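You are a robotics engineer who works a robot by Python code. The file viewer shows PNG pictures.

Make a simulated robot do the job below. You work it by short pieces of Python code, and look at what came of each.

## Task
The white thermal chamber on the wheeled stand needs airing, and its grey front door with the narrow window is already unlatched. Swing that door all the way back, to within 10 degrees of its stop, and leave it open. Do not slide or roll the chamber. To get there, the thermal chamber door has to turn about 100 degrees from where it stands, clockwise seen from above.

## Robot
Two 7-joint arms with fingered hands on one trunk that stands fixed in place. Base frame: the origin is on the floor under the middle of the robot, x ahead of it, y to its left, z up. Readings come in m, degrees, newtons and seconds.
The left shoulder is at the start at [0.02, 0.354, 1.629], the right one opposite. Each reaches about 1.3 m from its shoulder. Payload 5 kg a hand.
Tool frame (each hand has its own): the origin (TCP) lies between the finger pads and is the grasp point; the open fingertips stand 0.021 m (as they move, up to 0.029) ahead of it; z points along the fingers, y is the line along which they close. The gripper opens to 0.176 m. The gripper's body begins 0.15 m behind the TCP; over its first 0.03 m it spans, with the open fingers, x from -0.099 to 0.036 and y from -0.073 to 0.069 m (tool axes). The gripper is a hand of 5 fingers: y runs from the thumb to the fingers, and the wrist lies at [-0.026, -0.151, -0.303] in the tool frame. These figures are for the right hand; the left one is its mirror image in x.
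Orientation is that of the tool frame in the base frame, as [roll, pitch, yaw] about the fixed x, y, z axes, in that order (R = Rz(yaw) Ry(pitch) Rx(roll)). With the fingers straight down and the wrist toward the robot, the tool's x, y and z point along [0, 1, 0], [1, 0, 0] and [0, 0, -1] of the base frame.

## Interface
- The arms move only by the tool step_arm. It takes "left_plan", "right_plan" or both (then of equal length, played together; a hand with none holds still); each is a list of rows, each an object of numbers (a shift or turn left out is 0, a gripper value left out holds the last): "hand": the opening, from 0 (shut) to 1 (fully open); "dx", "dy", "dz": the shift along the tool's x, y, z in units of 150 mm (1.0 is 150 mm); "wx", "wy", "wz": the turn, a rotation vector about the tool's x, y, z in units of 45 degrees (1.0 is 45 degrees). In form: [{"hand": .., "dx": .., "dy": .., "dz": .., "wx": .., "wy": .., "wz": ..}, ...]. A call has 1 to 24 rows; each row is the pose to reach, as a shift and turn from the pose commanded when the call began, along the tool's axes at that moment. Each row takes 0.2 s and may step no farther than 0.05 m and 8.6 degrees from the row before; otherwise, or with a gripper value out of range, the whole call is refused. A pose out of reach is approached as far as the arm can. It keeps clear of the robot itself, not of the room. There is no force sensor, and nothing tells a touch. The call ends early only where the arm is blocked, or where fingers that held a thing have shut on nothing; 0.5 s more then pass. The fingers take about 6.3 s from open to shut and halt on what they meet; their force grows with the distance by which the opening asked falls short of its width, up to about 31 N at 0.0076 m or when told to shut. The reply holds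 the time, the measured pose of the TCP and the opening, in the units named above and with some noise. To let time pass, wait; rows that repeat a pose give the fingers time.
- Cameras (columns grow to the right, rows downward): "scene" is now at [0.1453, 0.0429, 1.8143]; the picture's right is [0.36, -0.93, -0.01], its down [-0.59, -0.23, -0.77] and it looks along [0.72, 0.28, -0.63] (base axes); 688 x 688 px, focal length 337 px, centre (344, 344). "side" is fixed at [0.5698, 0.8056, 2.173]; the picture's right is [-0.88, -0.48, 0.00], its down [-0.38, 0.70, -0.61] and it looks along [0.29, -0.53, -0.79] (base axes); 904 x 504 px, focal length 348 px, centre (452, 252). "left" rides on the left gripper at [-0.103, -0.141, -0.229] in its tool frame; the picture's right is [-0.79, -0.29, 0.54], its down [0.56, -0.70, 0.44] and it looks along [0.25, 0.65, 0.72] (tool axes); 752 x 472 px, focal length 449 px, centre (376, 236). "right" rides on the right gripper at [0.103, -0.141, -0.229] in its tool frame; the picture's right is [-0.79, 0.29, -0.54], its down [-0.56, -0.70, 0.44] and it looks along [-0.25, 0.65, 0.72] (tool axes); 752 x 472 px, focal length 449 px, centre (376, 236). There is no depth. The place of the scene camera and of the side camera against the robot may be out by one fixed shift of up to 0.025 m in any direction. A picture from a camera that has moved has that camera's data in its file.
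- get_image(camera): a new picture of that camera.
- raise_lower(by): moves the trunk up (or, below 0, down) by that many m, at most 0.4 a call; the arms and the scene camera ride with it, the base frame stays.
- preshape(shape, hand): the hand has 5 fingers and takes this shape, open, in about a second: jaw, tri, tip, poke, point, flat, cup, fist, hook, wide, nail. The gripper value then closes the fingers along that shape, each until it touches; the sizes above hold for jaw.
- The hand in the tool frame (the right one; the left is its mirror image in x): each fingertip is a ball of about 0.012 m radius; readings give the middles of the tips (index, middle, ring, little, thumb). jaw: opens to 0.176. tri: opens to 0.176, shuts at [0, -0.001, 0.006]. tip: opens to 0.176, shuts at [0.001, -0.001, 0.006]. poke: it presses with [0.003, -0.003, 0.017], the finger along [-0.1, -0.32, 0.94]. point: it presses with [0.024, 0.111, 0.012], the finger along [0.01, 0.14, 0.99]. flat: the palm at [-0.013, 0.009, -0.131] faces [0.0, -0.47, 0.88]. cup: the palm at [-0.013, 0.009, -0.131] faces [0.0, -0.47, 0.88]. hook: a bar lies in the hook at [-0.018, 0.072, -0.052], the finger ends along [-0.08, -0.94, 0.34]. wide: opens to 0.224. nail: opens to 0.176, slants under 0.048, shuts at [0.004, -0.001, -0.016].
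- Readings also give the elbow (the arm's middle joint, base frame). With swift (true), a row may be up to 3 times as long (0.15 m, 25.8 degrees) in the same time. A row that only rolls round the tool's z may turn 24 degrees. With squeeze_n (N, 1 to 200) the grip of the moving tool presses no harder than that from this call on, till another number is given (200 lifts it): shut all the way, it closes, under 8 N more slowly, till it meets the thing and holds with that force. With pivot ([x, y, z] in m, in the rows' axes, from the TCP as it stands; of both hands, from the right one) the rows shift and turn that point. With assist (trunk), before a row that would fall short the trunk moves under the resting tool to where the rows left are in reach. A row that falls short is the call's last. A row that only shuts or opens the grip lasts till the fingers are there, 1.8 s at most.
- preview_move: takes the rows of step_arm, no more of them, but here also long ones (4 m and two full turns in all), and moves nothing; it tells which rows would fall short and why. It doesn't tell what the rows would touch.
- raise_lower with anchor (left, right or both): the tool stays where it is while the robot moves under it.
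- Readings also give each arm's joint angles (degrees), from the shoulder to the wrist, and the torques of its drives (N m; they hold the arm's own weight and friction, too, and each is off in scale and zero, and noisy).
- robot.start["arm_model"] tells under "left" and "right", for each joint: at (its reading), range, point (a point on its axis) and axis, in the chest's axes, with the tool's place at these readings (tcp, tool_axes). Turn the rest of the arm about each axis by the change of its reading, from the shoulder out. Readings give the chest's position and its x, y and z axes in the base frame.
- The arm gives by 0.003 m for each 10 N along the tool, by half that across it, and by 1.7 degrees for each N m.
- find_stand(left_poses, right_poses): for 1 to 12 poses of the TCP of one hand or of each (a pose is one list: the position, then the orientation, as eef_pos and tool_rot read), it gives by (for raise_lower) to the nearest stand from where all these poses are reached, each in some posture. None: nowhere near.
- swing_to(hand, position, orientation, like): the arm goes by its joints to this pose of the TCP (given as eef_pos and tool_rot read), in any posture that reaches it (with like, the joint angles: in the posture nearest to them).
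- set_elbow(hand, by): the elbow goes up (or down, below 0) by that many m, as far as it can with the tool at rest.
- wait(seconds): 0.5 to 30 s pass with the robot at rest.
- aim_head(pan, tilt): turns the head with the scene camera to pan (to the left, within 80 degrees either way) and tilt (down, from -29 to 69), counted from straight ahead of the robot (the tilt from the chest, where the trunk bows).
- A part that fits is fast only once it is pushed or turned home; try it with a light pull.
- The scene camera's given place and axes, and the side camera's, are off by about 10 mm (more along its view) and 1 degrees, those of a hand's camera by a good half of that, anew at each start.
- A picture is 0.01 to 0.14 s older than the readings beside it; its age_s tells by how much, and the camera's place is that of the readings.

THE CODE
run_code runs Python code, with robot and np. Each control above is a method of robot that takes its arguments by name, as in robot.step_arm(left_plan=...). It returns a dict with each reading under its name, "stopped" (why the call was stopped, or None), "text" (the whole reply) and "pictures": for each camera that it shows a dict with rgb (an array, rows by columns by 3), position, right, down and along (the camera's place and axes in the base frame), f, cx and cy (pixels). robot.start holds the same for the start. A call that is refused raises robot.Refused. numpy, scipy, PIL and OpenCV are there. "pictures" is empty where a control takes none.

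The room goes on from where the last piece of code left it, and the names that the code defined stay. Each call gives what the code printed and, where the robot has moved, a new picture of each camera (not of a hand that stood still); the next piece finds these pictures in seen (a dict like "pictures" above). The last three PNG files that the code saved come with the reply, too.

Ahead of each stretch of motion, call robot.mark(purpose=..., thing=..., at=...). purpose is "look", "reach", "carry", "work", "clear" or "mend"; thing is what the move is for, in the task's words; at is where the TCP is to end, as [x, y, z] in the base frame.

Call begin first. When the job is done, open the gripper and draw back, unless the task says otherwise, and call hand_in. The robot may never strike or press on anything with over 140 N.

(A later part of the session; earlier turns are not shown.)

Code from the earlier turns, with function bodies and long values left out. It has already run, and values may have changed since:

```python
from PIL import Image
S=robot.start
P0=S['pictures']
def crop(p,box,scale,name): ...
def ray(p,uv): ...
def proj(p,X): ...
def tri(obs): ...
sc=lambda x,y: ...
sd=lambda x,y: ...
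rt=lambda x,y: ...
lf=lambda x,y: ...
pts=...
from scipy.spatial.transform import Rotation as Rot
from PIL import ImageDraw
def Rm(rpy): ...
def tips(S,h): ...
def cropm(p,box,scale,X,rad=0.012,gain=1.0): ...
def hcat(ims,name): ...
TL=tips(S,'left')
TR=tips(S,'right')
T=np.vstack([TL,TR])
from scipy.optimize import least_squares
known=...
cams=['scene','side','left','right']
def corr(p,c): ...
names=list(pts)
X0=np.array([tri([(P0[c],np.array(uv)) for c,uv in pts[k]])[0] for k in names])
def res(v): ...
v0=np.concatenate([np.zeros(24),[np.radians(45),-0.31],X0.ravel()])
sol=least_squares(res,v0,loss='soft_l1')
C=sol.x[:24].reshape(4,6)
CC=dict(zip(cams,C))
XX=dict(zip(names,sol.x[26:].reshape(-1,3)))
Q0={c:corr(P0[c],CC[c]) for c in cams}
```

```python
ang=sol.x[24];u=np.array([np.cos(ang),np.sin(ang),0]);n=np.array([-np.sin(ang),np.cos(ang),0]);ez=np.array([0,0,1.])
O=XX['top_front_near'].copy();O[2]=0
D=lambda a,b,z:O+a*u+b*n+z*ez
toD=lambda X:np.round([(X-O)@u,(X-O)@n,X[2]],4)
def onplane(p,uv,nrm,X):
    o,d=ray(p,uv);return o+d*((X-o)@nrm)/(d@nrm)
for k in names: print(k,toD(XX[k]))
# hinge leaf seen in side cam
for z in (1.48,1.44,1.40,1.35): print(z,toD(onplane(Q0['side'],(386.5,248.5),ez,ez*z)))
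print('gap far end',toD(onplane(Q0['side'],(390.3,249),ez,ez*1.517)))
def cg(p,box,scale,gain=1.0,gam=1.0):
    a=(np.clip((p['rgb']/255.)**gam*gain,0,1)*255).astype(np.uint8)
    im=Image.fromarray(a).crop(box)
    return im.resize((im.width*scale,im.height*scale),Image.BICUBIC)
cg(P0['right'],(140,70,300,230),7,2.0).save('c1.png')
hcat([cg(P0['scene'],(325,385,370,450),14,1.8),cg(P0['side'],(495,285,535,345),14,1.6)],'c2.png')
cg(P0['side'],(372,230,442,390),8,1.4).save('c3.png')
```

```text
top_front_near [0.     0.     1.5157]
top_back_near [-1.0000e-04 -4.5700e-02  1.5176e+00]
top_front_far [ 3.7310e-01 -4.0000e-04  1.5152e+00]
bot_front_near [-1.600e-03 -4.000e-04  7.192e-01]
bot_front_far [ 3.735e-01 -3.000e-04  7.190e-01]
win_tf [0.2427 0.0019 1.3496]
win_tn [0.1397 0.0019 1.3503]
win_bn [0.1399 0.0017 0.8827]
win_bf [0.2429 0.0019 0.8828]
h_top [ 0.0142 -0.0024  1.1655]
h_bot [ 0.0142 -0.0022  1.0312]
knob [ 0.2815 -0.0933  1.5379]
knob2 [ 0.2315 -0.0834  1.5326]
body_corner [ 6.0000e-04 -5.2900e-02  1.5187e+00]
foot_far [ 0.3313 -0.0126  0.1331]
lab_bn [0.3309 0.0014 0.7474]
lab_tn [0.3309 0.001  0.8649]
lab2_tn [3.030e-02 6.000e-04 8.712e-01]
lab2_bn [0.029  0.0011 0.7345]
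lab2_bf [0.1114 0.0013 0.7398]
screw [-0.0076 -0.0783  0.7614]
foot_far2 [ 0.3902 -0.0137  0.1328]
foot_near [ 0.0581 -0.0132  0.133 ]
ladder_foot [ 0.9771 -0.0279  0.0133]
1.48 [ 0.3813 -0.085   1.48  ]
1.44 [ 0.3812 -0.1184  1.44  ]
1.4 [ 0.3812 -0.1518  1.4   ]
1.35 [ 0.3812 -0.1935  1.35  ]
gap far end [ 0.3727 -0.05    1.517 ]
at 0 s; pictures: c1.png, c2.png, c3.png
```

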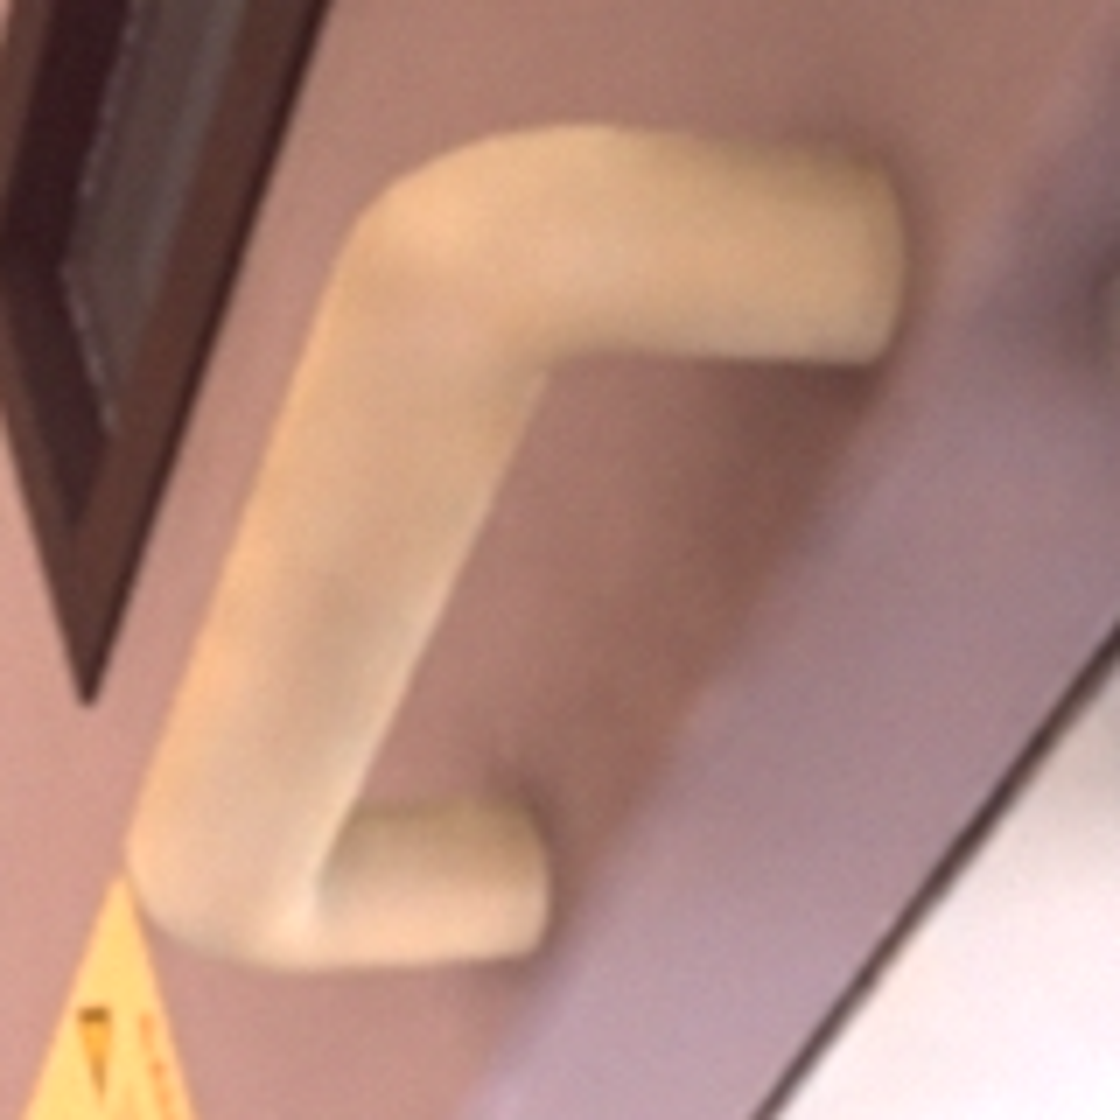

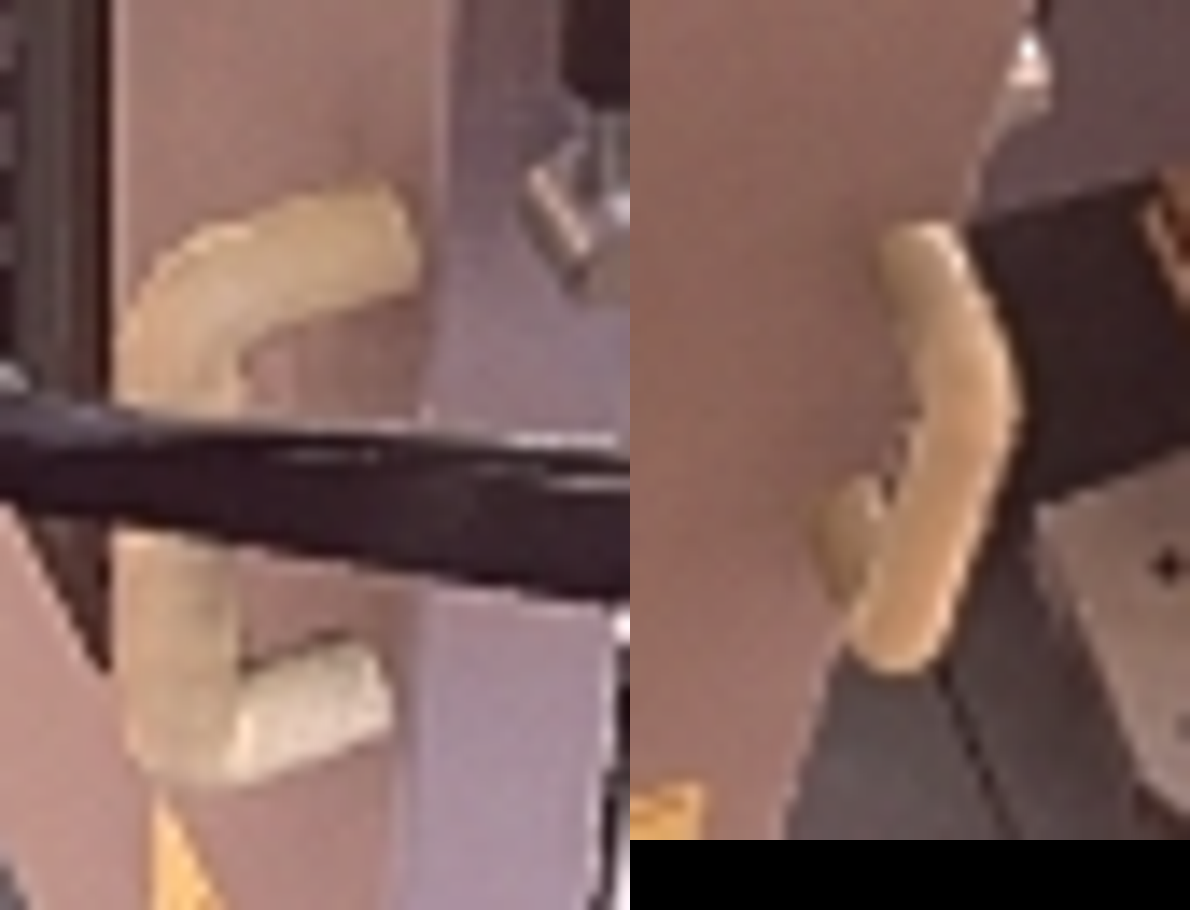

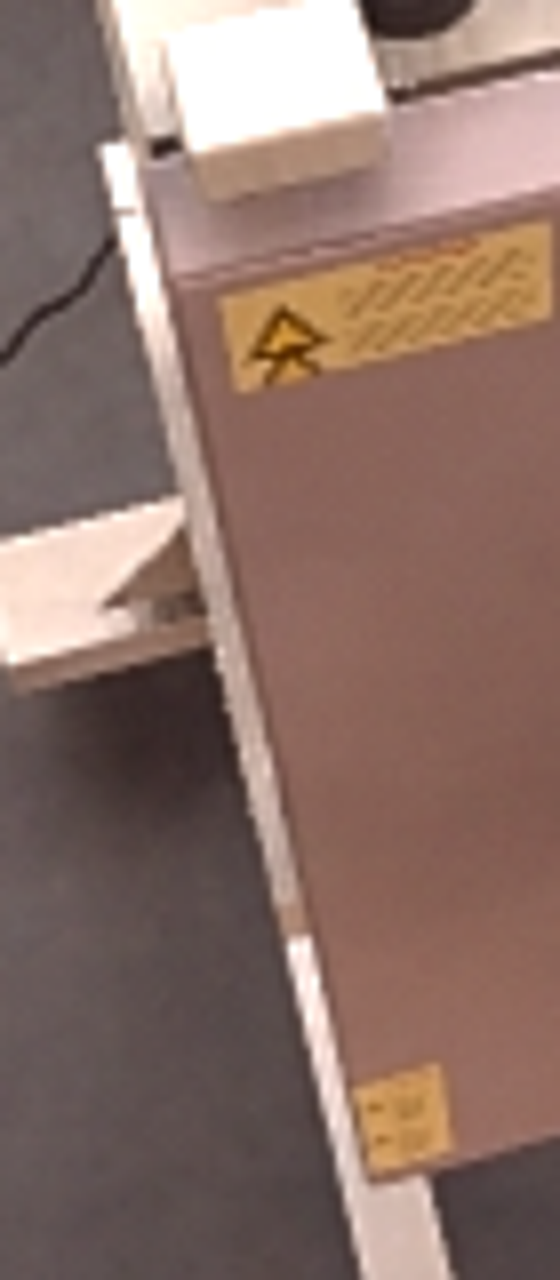

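```python
r7=lambda x,y:('right',(140+x/7,70+y/7))
s14=lambda x,y:('scene',(325+x/14,385+y/14))
d14=lambda x,y:('side',(495+(x-630)/14,285+y/14))
bar=[r7(320,300),r7(240,520),r7(150,780),r7(535,400),r7(440,605),r7(360,790),s14(113,385),s14(120,600),s14(124,700),s14(243,385),s14(238,560),s14(238,650),d14(1010,460),d14(975,560),d14(955,625),d14(915,440),d14(893,495)]
top=[r7(650,130),r7(800,145),r7(620,352),r7(800,362),s14(300,200),s14(360,183),s14(320,322),s14(390,298)]
bot=[r7(400,800),r7(470,795),r7(360,968),r7(490,958),s14(290,657),s14(330,645),s14(290,765),s14(360,738)]
def ld(p,uv,X,ax):
    o,d=ray(p,uv);m=np.cross(d,ax);m/=np.linalg.norm(m);return abs((X-o)@m)
def rs(v):
    a,b,zt,zb,r=v
    return [ld(Q0[c],uv,D(a,b,1),ez)-r for c,uv in bar]+[ld(Q0[c],uv,D(a,0,zt),n)-r for c,uv in top]+[ld(Q0[c],uv,D(a,0,zb),n)-r for c,uv in bot]
s2=least_squares(rs,[0.014,0.04,1.166,1.031,0.012]);print(s2.x,np.round(s2.fun*1000,1))
print('bar',D(s2.x[0],s2.x[1],1.1))
T2=lambda *v:tri([(Q0[c],np.array(uv)) for c,uv in v])
for nm,v in {'lever top':[sc(400,780),rt(888,108)],'lever hub':[sc(397,888),rt(724,402)],'back top':[('scene',(574,234)),('side',(471,114))],
 'block1':[('scene',(285+31,190+22)),('side',(380+40,205+38.5))],'block2':[('scene',(285+23,190+15.3)),('side',(380+16,205+44.3))],'block3':[('scene',(285+39.3,190+13.2)),('side',(380+12.5,205+29.5))],
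 'board foot far':[('scene',(249,447)),lf(451,368)],'board foot near':[('scene',(275,551)),lf(678,442)]}.items():
    X,e=T2(*v);print(nm,np.round(X,3),toD(X),e)
cg(P0['scene'],(140,340,320,688),3,1.3).save('c1.png')
cg(P0['side'],(320,400,660,504),4,1.3).save('c2.png')
cg(P0['left'],(320,350,752,472),3,1.3).save('c3.png')
```

```text
[0.01359996 0.04225917 1.16815983 1.03728472 0.01083684] [ 0.2  0.1 -0.6  0.5  0.5  1.   1.8  0.4 -0.4 -0.4 -0.4  0.1  0.3  0.1
  0.7  0.2  1.3 -0.9 -1.   1.3  1.5  1.2  0.6 -1.6 -1.5 -0.9 -0.7  1.2
  1.2 -0.3 -0.8 -2.4 -2.4]
bar [0.64698089 0.22041908 1.1       ]
lever top [0.683 0.156 1.268] [-0.0083 -0.0282  1.2681] [array([0.7, 0.7]), array([-1.2, -3.7])]
lever hub [0.669 0.148 1.191] [-0.0238 -0.0237  1.1909] [array([0.6, 1.5]), array([-0.1, -5.3])]
back top [ 1.069 -0.206  1.522] [-0.0028 -0.5574  1.5224] [array([ 0.1, -0.1]), array([-0. ,  0.1])]
block1 [0.895 0.384 1.543] [ 0.3031 -0.0245  1.5431] [array([ 0.1, -0.1]), array([0. , 0.1])]
block2 [0.935 0.425 1.542] [ 0.3605 -0.0246  1.5423] [array([-0.1,  0. ]), array([-0. , -0.1])]
block3 [0.967 0.394 1.543] [ 0.36   -0.0698  1.5435] [array([ 0.2, -0.2]), array([0. , 0.2])]
board foot far [ 1.083  0.977 -0.013] [ 0.8613  0.2496 -0.013 ] [array([ 0.7, -0.7]), array([0.3, 1.7])]
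board foot near [0.62  0.515 0.037] [0.2079 0.2652 0.0367] [array([ 0.9, -0.8]), array([0.5, 2.4])]
at 0 s; pictures: c1.png, c2.png, c3.png
```

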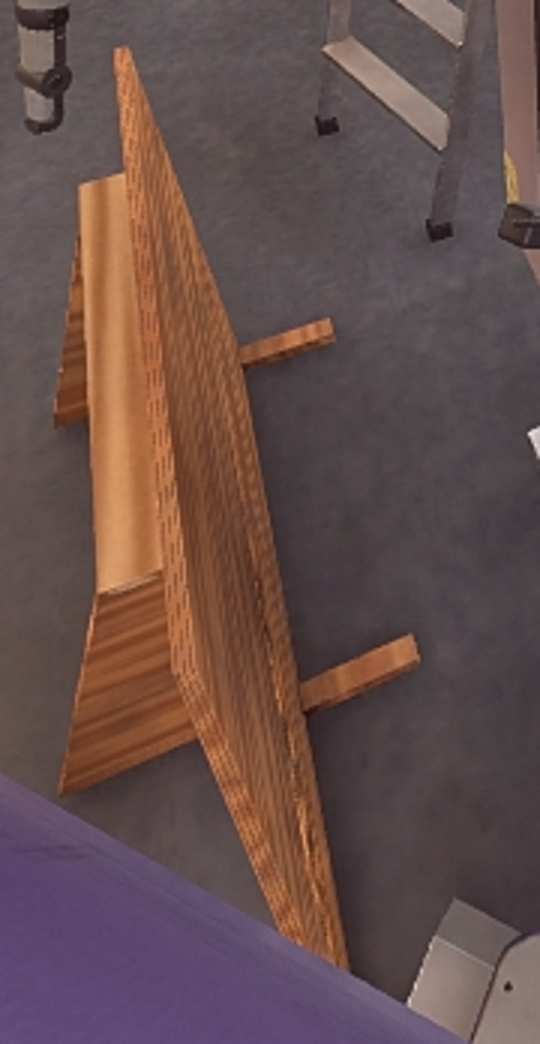

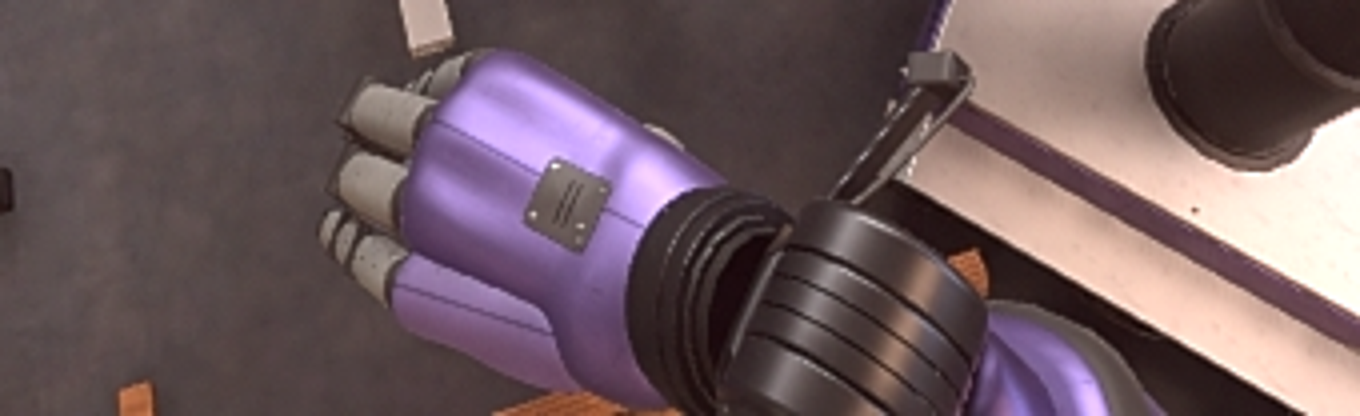

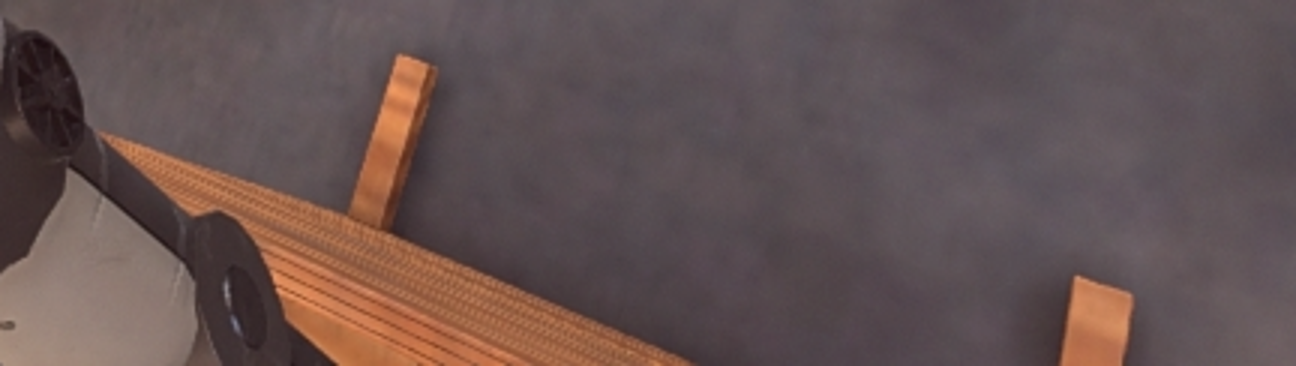

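```python
q=Q0['scene']
f1=onplane(q,(249,447),ez,ez*0.03);f2=onplane(q,(277,552),ez,ez*0.03);print(f1,f2)
bd=(f1-f2)/np.linalg.norm(f1-f2)
for uv in [(172,538),(194,531),(160,605),(241,575),(190,500),(188,480)]: print(uv,onplane(q,uv,bd,f2))
for z in (0.6,0.7,0.8,0.9): print(z,onplane(q,(181,357),ez,ez*z),onplane(q,(200,562),ez,ez*z))
# ladder
print('ladder top',T2(('scene',(356,22)),('side',(3,95))))
print('ladder feet',onplane(q,(249,382),ez,ez*0.01))
AM=S['arm_model']
CP=np.array(S['chest position']);CA=np.array(S['chest axes']).T
def fk(h,qd,dz=0,full=False):
    m=AM[h];R=np.eye(3);t=np.zeros(3);P=[]
    for i in range(7):
        a=np.array(m['axis'][i]);a/=np.linalg.norm(a);p=np.array(m['point'][i])
        P.append(R@p+t)
        Ri=Rot.from_rotvec(a*np.radians(qd[i]-m['at'][i])).as_matrix()
        t=t+R@(p-Ri@p);R=R@Ri
    pos=CA@(R@np.array(m['tcp'])+t)+CP+ez*dz
    Rt=CA@R@np.array(m['tool_axes']).T
    if full: return pos,Rt,np.array(P)@CA.T+CP+ez*dz
    return pos,Rt
for h in('left','right'): print(fk(h,AM[h]['at'],full=True),S[h+'_eef_pos'])
```

```text
[1.05472296 0.95537296 0.03      ] [0.61671412 0.50820114 0.03      ]
(172, 538) [0.38586626 0.7343187  0.52744486]
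(194, 531) [0.43564746 0.68555757 0.51522282]
(160, 605) [0.25485276 0.86264761 0.03492157]
(241, 575) [ 0.48782448  0.6344497  -0.04040448]
(190, 500) [0.46159009 0.66014653 0.71462408]
(188, 480) [0.47690505 0.64514539 0.82355091]
0.6 [1.09699012 1.30590218 0.6       ] [0.34927949 0.56196761 0.6       ]
0.7 [1.01782964 1.19976551 0.7       ] [0.33189751 0.51729747 0.7       ]
0.8 [0.93866915 1.09362885 0.8       ] [0.31451554 0.47262732 0.8       ]
0.9 [0.85950867 0.98749218 0.9       ] [0.29713356 0.42795717 0.9       ]
ladder top (array([1.64849114, 0.61917178, 1.88926346]), [array([-13.4,  20.3]), array([ -3.7, -39.9])])
ladder feet [1.53502104 1.27900528 0.01      ]
(array([0.61200268, 0.66481946, 1.21677449]), array([[-5.65900000e-05,  9.99964030e-01,  1.20016000e-02],
       [ 1.00000062e+00,  5.20000000e-06,  2.90006000e-03],
       [ 2.90109000e-03,  1.20016000e-02, -9.99964650e-01]]), array([[0.01920593, 0.26810008, 1.62829254],
       [0.01920733, 0.3538001 , 1.62837539],
       [0.02404709, 0.45377782, 1.51687693],
       [0.06935341, 0.69662798, 1.26697007],
       [0.20490315, 0.71244174, 1.33387563],
       [0.45770033, 0.6901792 , 1.51765856],
       [0.49129491, 0.6903706 , 1.47418402]])) [0.629, 0.6655, 1.2078]
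(array([0.540485  , 0.05351482, 1.19469587]), array([[ 0.00132647,  0.99996543,  0.01210159],
       [ 1.00000038, -0.00129478,  0.00170006],
       [ 0.00168161,  0.01210185, -0.99996581]]), array([[ 0.01920453, -0.26869994,  1.62829991],
       [ 0.01920453, -0.35439994,  1.62831705],
       [ 0.10085599, -0.3582248 ,  1.50286264],
       [ 0.30771211, -0.33568084,  1.21973494],
       [ 0.35014397, -0.20956604,  1.29312272],
       [ 0.38608126,  0.02697454,  1.49549173],
       [ 0.41967584,  0.02696594,  1.45201723]])) [0.559, 0.0535, 1.186]
at 0 s; pictures: none, as the robot has not moved
```

```python
BAR=D(0.0136,0.0423,1.10)
H0=D(0.375,-0.04,1.10)
Rz=lambda a:Rot.from_euler('z',a,degrees=True).as_matrix()
def Rtool(head,pitch=0):
    a=np.array([np.cos(np.radians(head)),np.sin(np.radians(head)),0]);x=-ez;y=np.cross(a,x)
    return np.array([x,y,a]).T@Rot.from_euler('y',pitch,degrees=True).as_matrix()
rpy=lambda R:Rot.from_matrix(R).as_euler('xyz',degrees=True)
import warnings;warnings.filterwarnings('ignore')
h0=np.degrees(ang)-90
def gp(th,phi,pitch=0,H=H0,depth=0.01):
    R=Rtool(h0+phi-th,pitch);b=H+Rz(-th)@(BAR-H)
    return b+R[:,2]*depth,R
print(Rtool(0,20))
for pitch in (0.5,20):
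  for th,phis in ((0,(0,30,45,60,70,80,90)),(110,(50,60,70,80,90,100))):
    for phi in phis:
        p,R=gp(th,phi,pitch)
        r=robot.find_stand(left_poses=[list(map(float,list(p)+list(rpy(R))))])
        print(pitch,th,phi,np.round(p,3),r['text'].replace('\n',' | ')[:200])
```

```text
[[-0.34202014  0.          0.93969262]
 [ 0.          1.          0.        ]
 [-0.93969262  0.         -0.34202014]]
0.5 0 0 [0.654 0.214 1.1  ] by: 0.0
0.5 0 30 [0.657 0.218 1.1  ] by: 0.0
0.5 0 45 [0.657 0.221 1.1  ] by: 0.0
0.5 0 60 [0.657 0.223 1.1  ] by: 0.0
0.5 0 70 [0.656 0.225 1.1  ] by: -0.1
0.5 0 80 [0.655 0.226 1.1  ] by: None
0.5 0 90 [0.654 0.228 1.1  ] by: None
0.5 110 50 [0.867 0.776 1.1  ] by: None
0.5 110 60 [0.869 0.775 1.1  ] by: None
0.5 110 70 [0.871 0.775 1.1  ] by: None
0.5 110 80 [0.872 0.776 1.1  ] by: -0.6
0.5 110 90 [0.874 0.776 1.1  ] by: -0.6
0.5 110 100 [0.876 0.777 1.1  ] by: -0.5
20 0 0 [0.654 0.214 1.097] by: 0.0
20 0 30 [0.656 0.218 1.097] by: 0.0
20 0 45 [0.656 0.221 1.097] by: 0.0
20 0 60 [0.656 0.223 1.097] by: -0.1
20 0 70 [0.655 0.225 1.097] by: 0.0
20 0 80 [0.655 0.226 1.097] by: -0.4
20 0 90 [0.653 0.227 1.097] by: -0.3
20 110 50 [0.867 0.776 1.097] by: None
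20 110 60 [0.869 0.776 1.097] by: None
20 110 70 [0.871 0.776 1.097] by: None
20 110 80 [0.872 0.776 1.097] by: -0.5
20 110 90 [0.874 0.777 1.097] by: -0.5
20 110 100 [0.875 0.778 1.097] by: -0.5
at 0 s; pictures: scene, side
```

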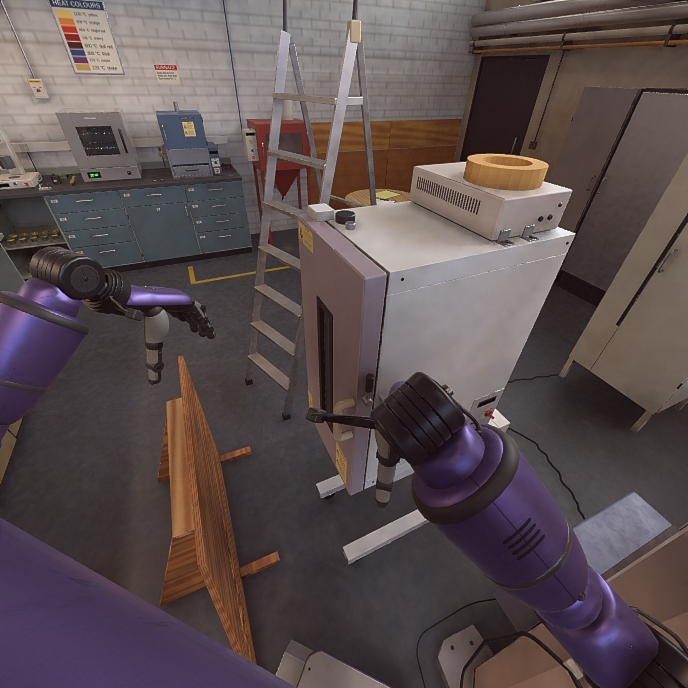

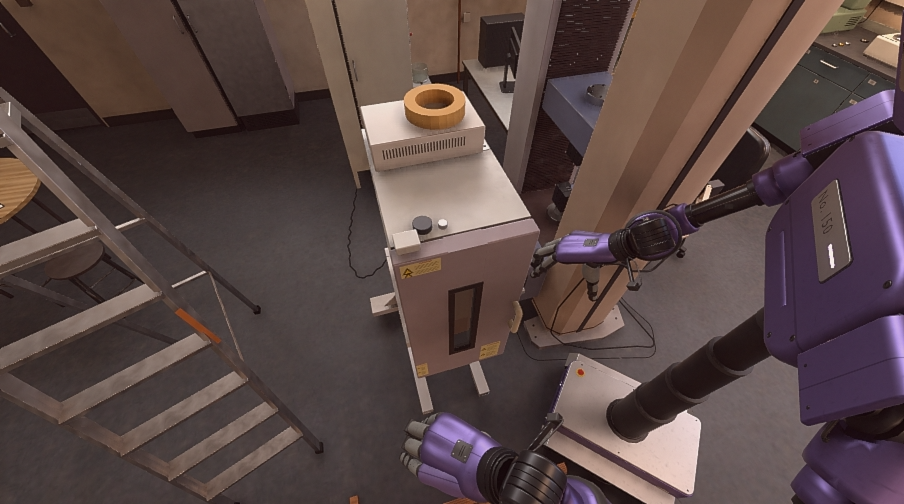

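```python
def rows_from(p0,R0,poses,hands=None):
    out=[]
    for i,(p,R) in enumerate(poses):
        d=R0.T@(p-p0)/0.15;w=Rot.from_matrix(R0.T@R).as_rotvec(degrees=True)/45
        r=dict(zip(['dx','dy','dz','wx','wy','wz'],map(float,list(d)+list(w))))
        if hands is not None and hands[i] is not None: r['hand']=float(hands[i])
        out.append(r)
    return out
pL=np.array(S['left_eef_pos']);RL=Rm(S['left_tool_rot'])
pR=np.array(S['right_eef_pos']);RR=Rm(S['right_tool_rot'])
for pitch,f0,f1 in [(15,20,20),(15,35,35),(15,35,90),(15,35,100),(0,35,90),(30,35,90)]:
    poses=[gp(th,f0+(f1-f0)*th/110,pitch) for th in range(0,111,10)]
    r=robot.preview_move(left_plan=rows_from(pL,RL,poses))
    print(pitch,f0,f1,r['text'],'\n')
print(r.keys())
```

```text
15 20 20 left hand would fall short: row 9, 10, 11, 12 (row 9: the arm is stretched; short by 0.031 m and 5.0 degrees; no clear posture reaches the last pose from here; with assist the robot looks for a place from which the rows are in reach)
left fingertips at the last pose, as now bent (base frame): [[0.929, 0.703, 1.108], [0.933, 0.708, 1.079], [0.944, 0.717, 1.053], [0.968, 0.747, 1.035], [0.787, 0.845, 1.098]] 

15 35 35 left hand would fall short: row 10, 11, 12 (row 10: the arm is stretched; short by 0.051 m and 8.0 degrees; no clear posture reaches the last pose from here; with assist the robot looks for a place from which the rows are in reach)
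left fingertips at the last pose, as now bent (base frame): [[0.948, 0.721, 1.108], [0.951, 0.727, 1.079], [0.959, 0.739, 1.053], [0.975, 0.774, 1.035], [0.774, 0.822, 1.098]] 

15 35 90 left hand would fall short: row 12 (row 12: the arm is stretched; short by 0.014 m and 1.0 degrees; the last pose is in reach with the trunk moved by -0.05 m; with assist the robot looks for a place from which the rows are in reach)
left fingertips at the last pose, as now bent (base frame): [[0.967, 0.813, 1.109], [0.964, 0.819, 1.079], [0.958, 0.832, 1.053], [0.939, 0.865, 1.035], [0.784, 0.728, 1.098]] 

15 35 100 every row is in reach
left fingertips at the last pose, as now bent (base frame): [[0.96, 0.83, 1.109], [0.956, 0.835, 1.079], [0.949, 0.847, 1.053], [0.924, 0.876, 1.035], [0.796, 0.714, 1.098]] 

0 35 90 left hand would fall short: row 1, 2, 3, 4, 5, 6, 7, 8, 9, 12 (row 1: joint 7 at its end (1 is at the shoulder); short by 0.033 m and 8.0 degrees; the last pose is in reach with the trunk moved by -0.15 m; with assist the robot looks for a place from which the rows are in reach)
left fingertips at the last pose, as now bent (base frame): [[0.966, 0.815, 1.113], [0.966, 0.814, 1.083], [0.964, 0.821, 1.054], [0.947, 0.848, 1.027], [0.785, 0.728, 1.102]] 

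30 35 90 every row is in reach
left fingertips at the last pose, as now bent (base frame): [[0.967, 0.812, 1.104], [0.961, 0.825, 1.077], [0.953, 0.844, 1.055], [0.932, 0.879, 1.048], [0.784, 0.73, 1.095]] 

dict_keys(['stopped', 'text', 'every row is in reach', 'left fingertips at the last pose, as now bent (base frame)', 'pictures'])
at 0 s; pictures: scene, side
```

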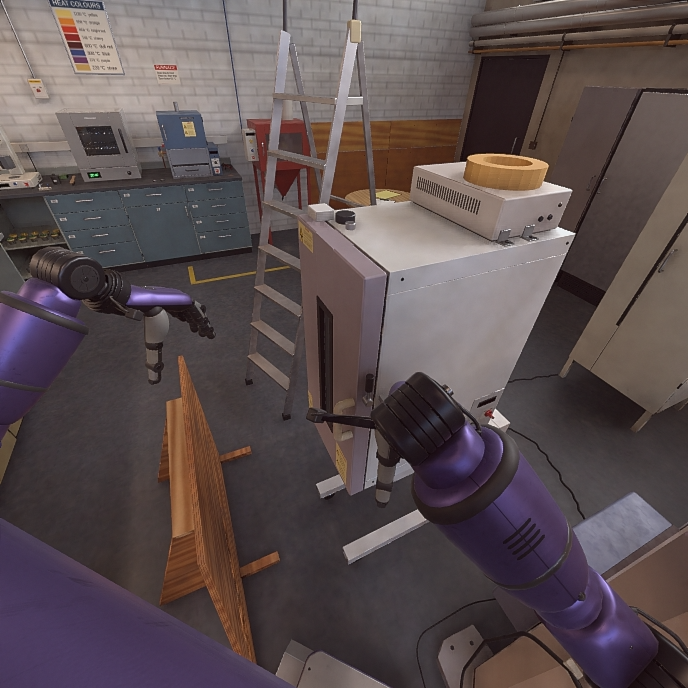

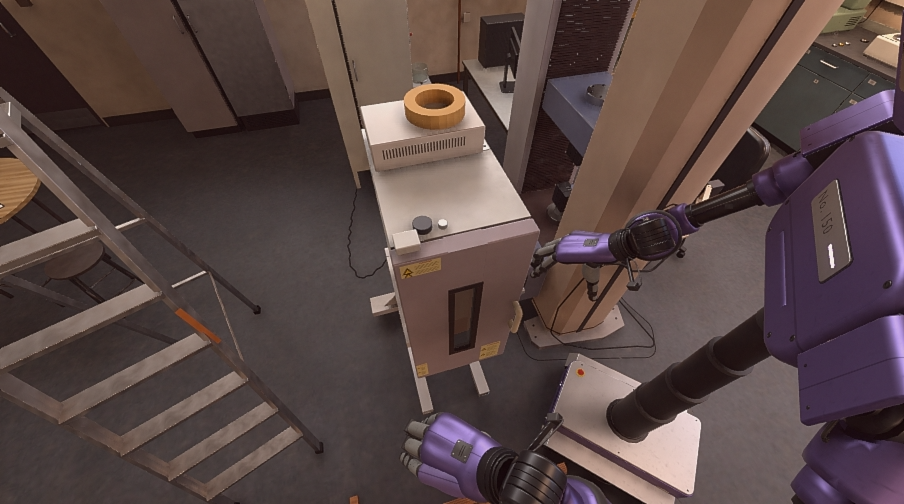

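```python
from scipy.spatial.transform import Slerp
OFF=pL-fk('left',AM['left']['at'])[0]
def ik(h,p,R,q0,w=0.002):
    rg=np.array(AM[h]['range'])
    def f(qd):
        a,B=fk(h,qd)
        return np.concatenate([(a+OFF-p)*10,Rot.from_matrix(B.T@R).as_rotvec()*3,np.radians(qd-q0)*w*10])
    s=least_squares(f,np.clip(q0,rg[:,0]+.1,rg[:,1]-.1),bounds=(rg[:,0],rg[:,1]))
    return s.x,np.linalg.norm(s.fun[:3])/10
def ease(N,acc=0.25):
    t=np.arange(1,N+1)/N;v=1/(1-acc)
    return np.where(t<acc,v*t*t/(2*acc),np.where(t>1-acc,1-v*(1-t)**2/(2*acc),v*(t-acc/2)))
def line(p0,R0,p1,R1,N,via=None,acc=0.25):
    sl=Slerp([0,1],Rot.from_matrix([R0,R1]));c=(p0+p1)/2 if via is None else np.array(via)
    return [((1-s)**2*p0+2*s*(1-s)*c+s*s*p1,sl(min(s,1)).as_matrix()) for s in ease(N,acc)]
BAR[2]=1.118;H0[2]=1.118
for phi,pitch in[(15,15),(15,5)]:
    pg,Rg=gp(0,phi,pitch,depth=0.005)
    pre=pg-0.07*Rg[:,2]
    path=line(pL,RL,pre,Rg,12)+[gp(th,phi,pitch,depth=0.005) for th in range(0,71,10)]
    qd=np.array(S['left_joint angles'])
    for p,R in path:
        qd,e=ik('left',p,R,qd);print(np.round(p,3),np.round(qd),round(e,4),np.round(fk('left',qd,full=True)[2][[3,5]]+OFF,2).tolist())
    print(robot.preview_move(left_plan=rows_from(pL,RL,path))['text'])
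```

```text
[0.628 0.658 1.206] [  3.  41.  21. 118.  45. -89.   5.] 0.0 [[0.09, 0.69, 1.25], [0.47, 0.69, 1.51]]
[0.626 0.635 1.202] [  1.  38.  22. 120.  44. -88.   9.] 0.0 [[0.08, 0.67, 1.23], [0.46, 0.68, 1.49]]
[0.623 0.596 1.196] [ -2.  32.  24. 124.  42. -85.  14.] 0.0 [[0.06, 0.63, 1.2], [0.43, 0.65, 1.47]]
[0.619 0.55  1.188] [ -5.  24.  26. 128.  39. -81.  19.] 0.0 [[0.03, 0.57, 1.17], [0.4, 0.62, 1.44]]
[0.615 0.504 1.179] [ -8.  15.  26. 132.  35. -76.  23.] 0.0 [[-0.0, 0.5, 1.14], [0.37, 0.58, 1.4]]
[0.61  0.458 1.171] [-12.   5.  25. 135.  31. -69.  26.] 0.0 [[-0.03, 0.42, 1.13], [0.34, 0.54, 1.36]]
[0.606 0.412 1.163] [-16.  -5.  23. 136.  27. -60.  28.] 0.0 [[-0.07, 0.33, 1.13], [0.32, 0.49, 1.32]]
[0.602 0.366 1.155] [-21. -15.  20. 136.  26. -49.  28.] 0.0 [[-0.1, 0.24, 1.15], [0.3, 0.43, 1.28]]
[0.598 0.32  1.147] [-26. -23.  15. 134.  25. -37.  29.] 0.0 [[-0.14, 0.17, 1.19], [0.28, 0.37, 1.24]]
[0.595 0.281 1.14 ] [-32. -23.   7. 131.  18. -23.  40.] 0.0 [[-0.17, 0.16, 1.21], [0.26, 0.31, 1.21]]
[0.593 0.258 1.136] [-34. -23.   2. 128.   9. -16.  53.] 0.0 [[-0.19, 0.16, 1.22], [0.26, 0.27, 1.19]]
[0.592 0.251 1.135] [-34. -23.   1. 127.   3. -13.  59.] 0.0 [[-0.19, 0.16, 1.22], [0.26, 0.26, 1.19]]
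[0.651 0.218 1.117] [-27. -23.  -1. 120. -16. -13.  76.] 0.0 [[-0.14, 0.16, 1.19], [0.32, 0.23, 1.17]]
[0.62  0.274 1.117] [-29.  -0.  -1. 124.  -1. -17.  81.] 0.0 [[-0.17, 0.35, 1.16], [0.29, 0.34, 1.17]]
[0.599 0.335 1.117] [-30.  23.  -0. 123.  12. -12.  88.] 0.0 [[-0.16, 0.55, 1.2], [0.29, 0.46, 1.17]]
[0.589 0.398 1.117] [-32.  45.  -2. 117.  20.   1.  97.] 0.0 [[-0.12, 0.71, 1.3], [0.3, 0.58, 1.17]]
[0.59  0.462 1.117] [-29.  64.  -9. 106.  21.  19. 109.] 0.0 [[-0.04, 0.8, 1.41], [0.34, 0.69, 1.17]]
[0.602 0.526 1.117] [-15.  72. -23.  92.  10.  36. 125.] 0.0 [[0.03, 0.82, 1.45], [0.4, 0.79, 1.17]]
[0.625 0.586 1.117] [  5.  68. -34.  73.  -7.  55. 140.] 0.0 [[0.08, 0.81, 1.42], [0.47, 0.88, 1.17]]
[0.657 0.641 1.117] [ 28.  59. -42.  45. -22.  79. 146.] 0.0 [[0.19, 0.77, 1.38], [0.55, 0.96, 1.17]]
every row is in reach
left fingertips at the last pose, as now bent (base frame): [[0.754, 0.617, 1.127], [0.755, 0.624, 1.098], [0.759, 0.638, 1.072], [0.761, 0.676, 1.054], [0.556, 0.652, 1.117]]
[0.628 0.658 1.206] [  2.  41.  21. 118.  45. -89.   5.] 0.0 [[0.09, 0.69, 1.25], [0.47, 0.69, 1.51]]
[0.626 0.635 1.202] [  1.  38.  23. 120.  45. -87.   8.] 0.0 [[0.07, 0.67, 1.23], [0.46, 0.68, 1.49]]
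[0.623 0.597 1.194] [ -2.  31.  26. 123.  44. -84.  12.] 0.0 [[0.05, 0.63, 1.2], [0.43, 0.66, 1.46]]
[0.618 0.551 1.184] [ -6.  22.  28. 127.  42. -79.  17.] 0.0 [[0.02, 0.56, 1.16], [0.39, 0.63, 1.43]]
[0.614 0.505 1.175] [-10.  13.  29. 130.  40. -72.  20.] 0.0 [[-0.01, 0.48, 1.14], [0.36, 0.6, 1.38]]
[0.61  0.459 1.166] [-14.   3.  28. 132.  38. -64.  21.] 0.0 [[-0.05, 0.4, 1.13], [0.33, 0.55, 1.34]]
[0.605 0.413 1.156] [-18.  -7.  26. 133.  38. -54.  21.] 0.0 [[-0.09, 0.31, 1.14], [0.31, 0.5, 1.29]]
[0.601 0.367 1.147] [-23. -16.  23. 131.  41. -42.  18.] 0.0 [[-0.12, 0.23, 1.16], [0.28, 0.44, 1.24]]
[0.597 0.321 1.138] [-28. -21.  16. 128.  47. -28.  15.] 0.0 [[-0.15, 0.18, 1.19], [0.27, 0.38, 1.19]]
[0.593 0.282 1.13 ] [-32. -20.   8. 124.  55. -13.  13.] 0.0 [[-0.18, 0.19, 1.2], [0.26, 0.32, 1.15]]
[0.591 0.259 1.125] [-34. -16.   1. 121.  58.  -1.  15.] 0.0 [[-0.2, 0.22, 1.2], [0.25, 0.28, 1.13]]
[0.59  0.252 1.124] [-34. -15.  -2. 120.  58.   3.  16.] 0.0 [[-0.2, 0.23, 1.2], [0.25, 0.27, 1.12]]
[0.651 0.218 1.118] [-27. -21.  -0. 114.  55.   0.  13.] 0.0 [[-0.14, 0.18, 1.19], [0.31, 0.23, 1.12]]
[0.62  0.274 1.118] [-29.  -5.   3. 118.  64.  -7.  19.] 0.0 [[-0.17, 0.31, 1.17], [0.29, 0.35, 1.12]]
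[0.599 0.335 1.118] [-28.   3.  12. 116.  89. -21.   4.] 0.0 [[-0.17, 0.38, 1.16], [0.29, 0.46, 1.12]]
[0.589 0.398 1.118] [-25.  11.  19. 110. 102. -36.   0.] 0.0 [[-0.14, 0.46, 1.16], [0.3, 0.58, 1.12]]
[0.59  0.462 1.118] [-20.  19.  23. 100. 111. -50.  -3.] 0.0 [[-0.09, 0.53, 1.17], [0.34, 0.69, 1.12]]
[0.602 0.525 1.118] [-12.  27.  24.  85. 117. -64.  -6.] 0.0 [[-0.02, 0.6, 1.19], [0.39, 0.79, 1.12]]
[0.625 0.585 1.118] [  2.  35.  19.  65. 120. -80. -11.] 0.0 [[0.08, 0.65, 1.22], [0.47, 0.89, 1.12]]
[0.657 0.641 1.118] [ 26.  39.   9.  32. 114. -99. -22.] 0.0 [[0.24, 0.68, 1.29], [0.55, 0.96, 1.12]]
every row is in reach
left fingertips at the last pose, as now bent (base frame): [[0.754, 0.618, 1.129], [0.755, 0.62, 1.1], [0.757, 0.629, 1.071], [0.76, 0.664, 1.047], [0.556, 0.652, 1.118]]
at 0 s; pictures: scene, side
```

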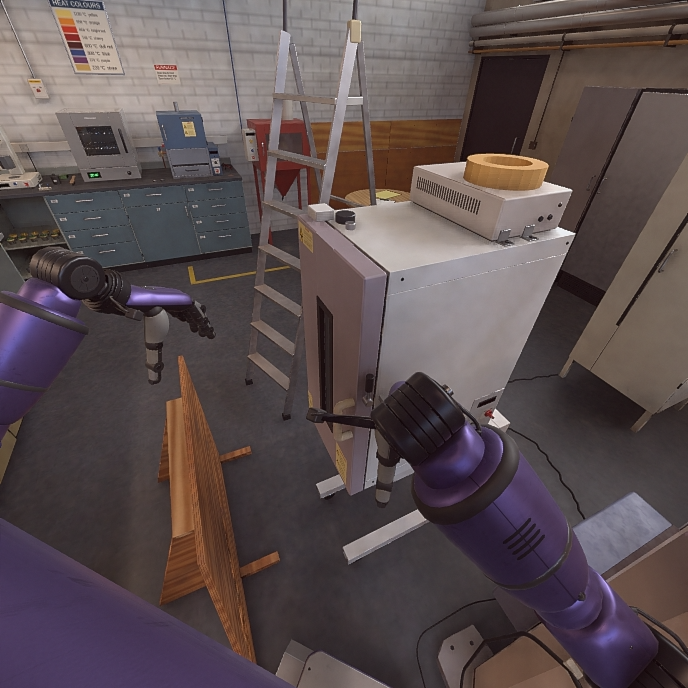

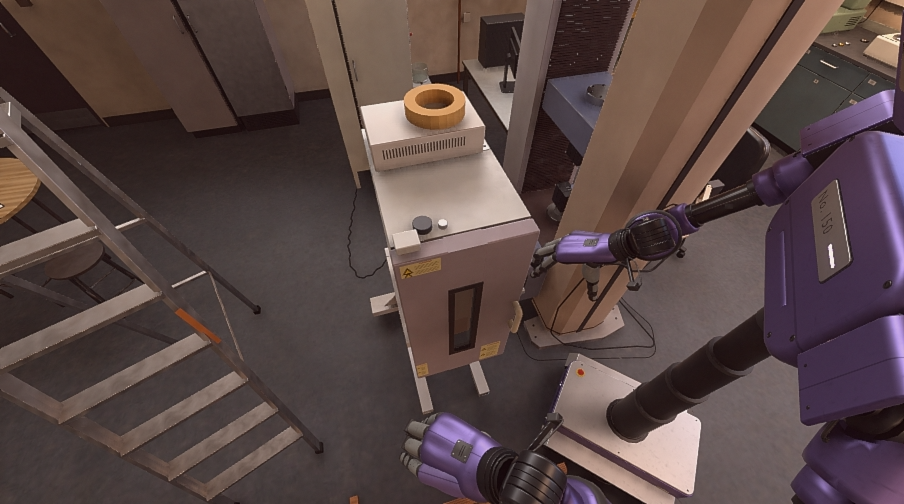

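```python
PHI,PIT=15,12
pg,Rg=gp(0,PHI,PIT,depth=0.005)
pre=pg-0.06*Rg[:,2]
path=line(pL,RL,pre,Rg,22,via=[0.55,0.36,1.16])
hands=np.linspace(1,0.36,23)[1:]
rows=rows_from(pL,RL,path,hands)
pv=robot.preview_move(left_plan=rows);print(pv['text'])
pv2=robot.preview_move(left_plan=rows_from(pL,RL,path[1::2]+[gp(th,PHI,PIT,depth=0.005) for th in np.linspace(0,65,13)]));print(pv2['text'])
if 'fall short' not in pv['text']+pv2['text']:
    robot.mark(purpose='reach',thing='handle of the thermal chamber door',at=[float(x) for x in pg])
    r=robot.step_arm(left_plan=rows);print(r['text']);cur=(pre,Rg)
```

```text
every row is in reach
left fingertips at the last pose, as now bent (base frame): [[0.654, 0.33, 1.14], [0.65, 0.332, 1.11], [0.639, 0.339, 1.084], [0.605, 0.355, 1.064], [0.554, 0.156, 1.129]]
every row is in reach
left fingertips at the last pose, as now bent (base frame): [[0.738, 0.599, 1.128], [0.739, 0.604, 1.098], [0.741, 0.617, 1.071], [0.74, 0.654, 1.052], [0.538, 0.616, 1.117]]
time: 5.5
left_eef_pos: [0.5992, 0.2453, 1.1297]
left_tool_rot: [178.6, 78.0, 149.9]
left_gripper_width: 0.0631
left_shape: jaw
left_fingertips: [[-0.0096, 0.0432, 0.0065], [0.02, 0.0432, 0.0065], [0.0488, 0.0449, 0.0002], [0.0755, 0.0497, -0.0208], [0.0007, -0.0461, 0.0047]]
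left_joint angles: [-33.4, -17.5, -1.8, 123.8, -19.9, -8.2, 87.0]
left_joint torques: [11.43, -10.5, -10.96, 38.5, -0.83, 7.6, -0.51]
left_elbow: [-0.2103, 0.1987, 1.2097]
right_eef_pos: [0.5585, 0.0534, 1.1874]
right_tool_rot: [-179.8, -0.1, 89.9]
right_gripper_width: 0.1758
right_shape: jaw
right_fingertips: [[0.0104, 0.1002, 0.0064], [-0.0192, 0.0996, 0.007], [-0.0478, 0.1014, -0.0003], [-0.075, 0.0978, -0.0323], [0.0005, -0.1008, 0.0037]]
right_joint angles: [33.0, 1.5, -58.7, 119.9, -3.4, -116.2, 57.3]
right_joint torques: [29.82, -12.42, 22.99, 27.63, -4.2, 3.09, 0.28]
right_elbow: [0.3077, -0.3371, 1.2194]
left joints allow a turn about the tool's z of: [270.0, 0.0]
trunk travel left (down, up): [-0.786, 0.015]
chest position: [0.0226, 0.0008, 1.6278]
chest axes: [[0.9999, 0.0, -0.0136], [0.0, 1.0, 0.0], [0.0136, 0.0, 0.9999]]
head pan, tilt: [21.2, 38.5]
at 6 s; pictures: scene, left, side
```

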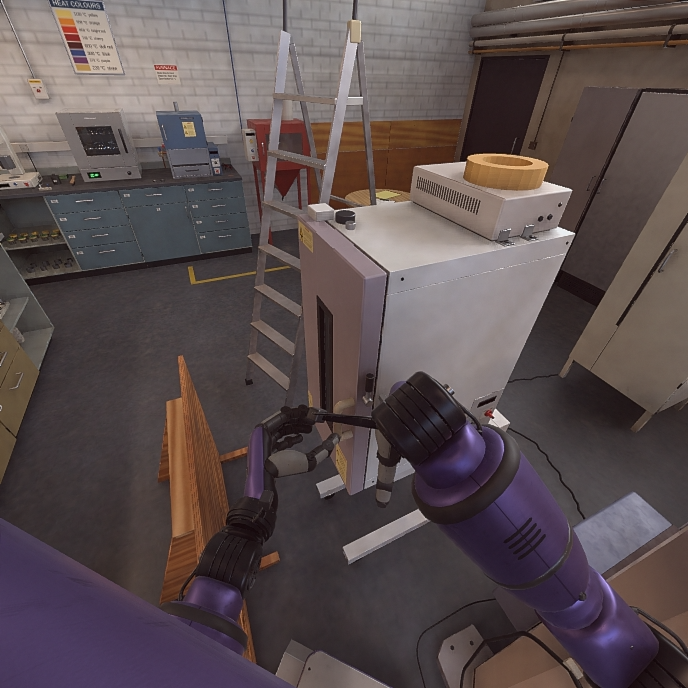

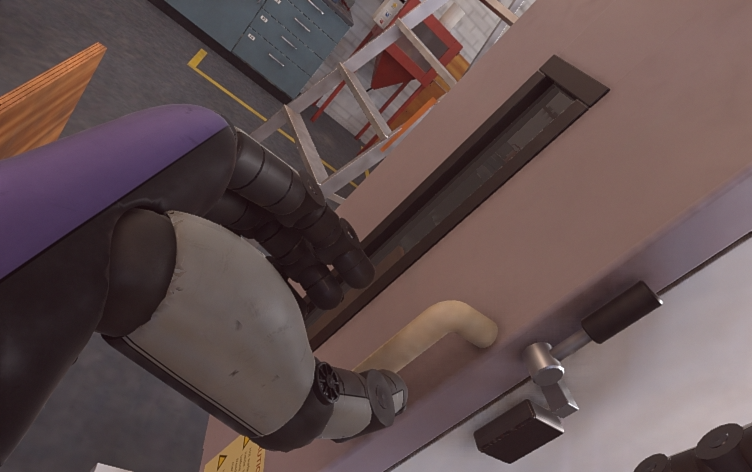

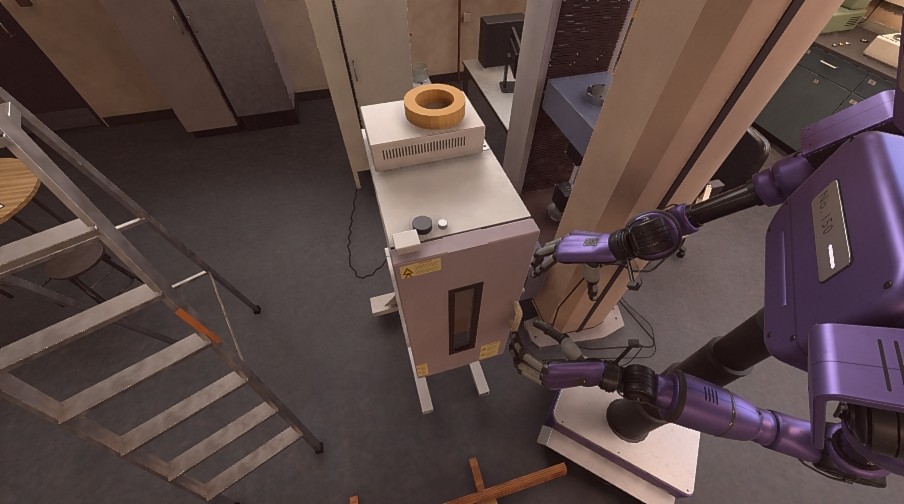

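```python
P1=dict(seen);r1=r
P1['right']=robot.get_image(camera='right')['pictures']['right']
Q1={c:corr(P1[c],CC[c]) for c in P1}
hp=[D(0.0136,0.0423,z) for z in(1.06,1.08,1.10,1.12,1.145)]+[D(0.0136,b,z) for b in(0,0.02) for z in(1.168,1.037)]
Tl=list(tips(r,'left'))
cropm(Q1['left'],(280,30,752,472),2,hp+Tl+[XX['win_tf'],XX['win_tn'],XX['lab2_tn']],rad=0.011,gain=1.5).save('c1.png')
cropm(Q1['right'],(0,0,400,330),3,hp+Tl,rad=0.011,gain=1.8).save('c2.png')
hcat([cropm(Q1['scene'],(270,380,370,480),6,hp+Tl,rad=0.011,gain=1.5),cropm(Q1['side'],(490,285,590,385),6,hp+Tl,rad=0.011,gain=1.5)],'c3.png')
for t in np.array(r['left_fingertips']): print(toD(pg+Rg@t))
```

```text
[0.0588 0.0407 1.125 ]
[0.0572 0.0466 1.096 ]
[0.0557 0.0588 1.0692]
[0.0535 0.0853 1.0474]
[-0.0285  0.0213  1.1153]
at 6 s; pictures: c1.png, c2.png, c3.png
```

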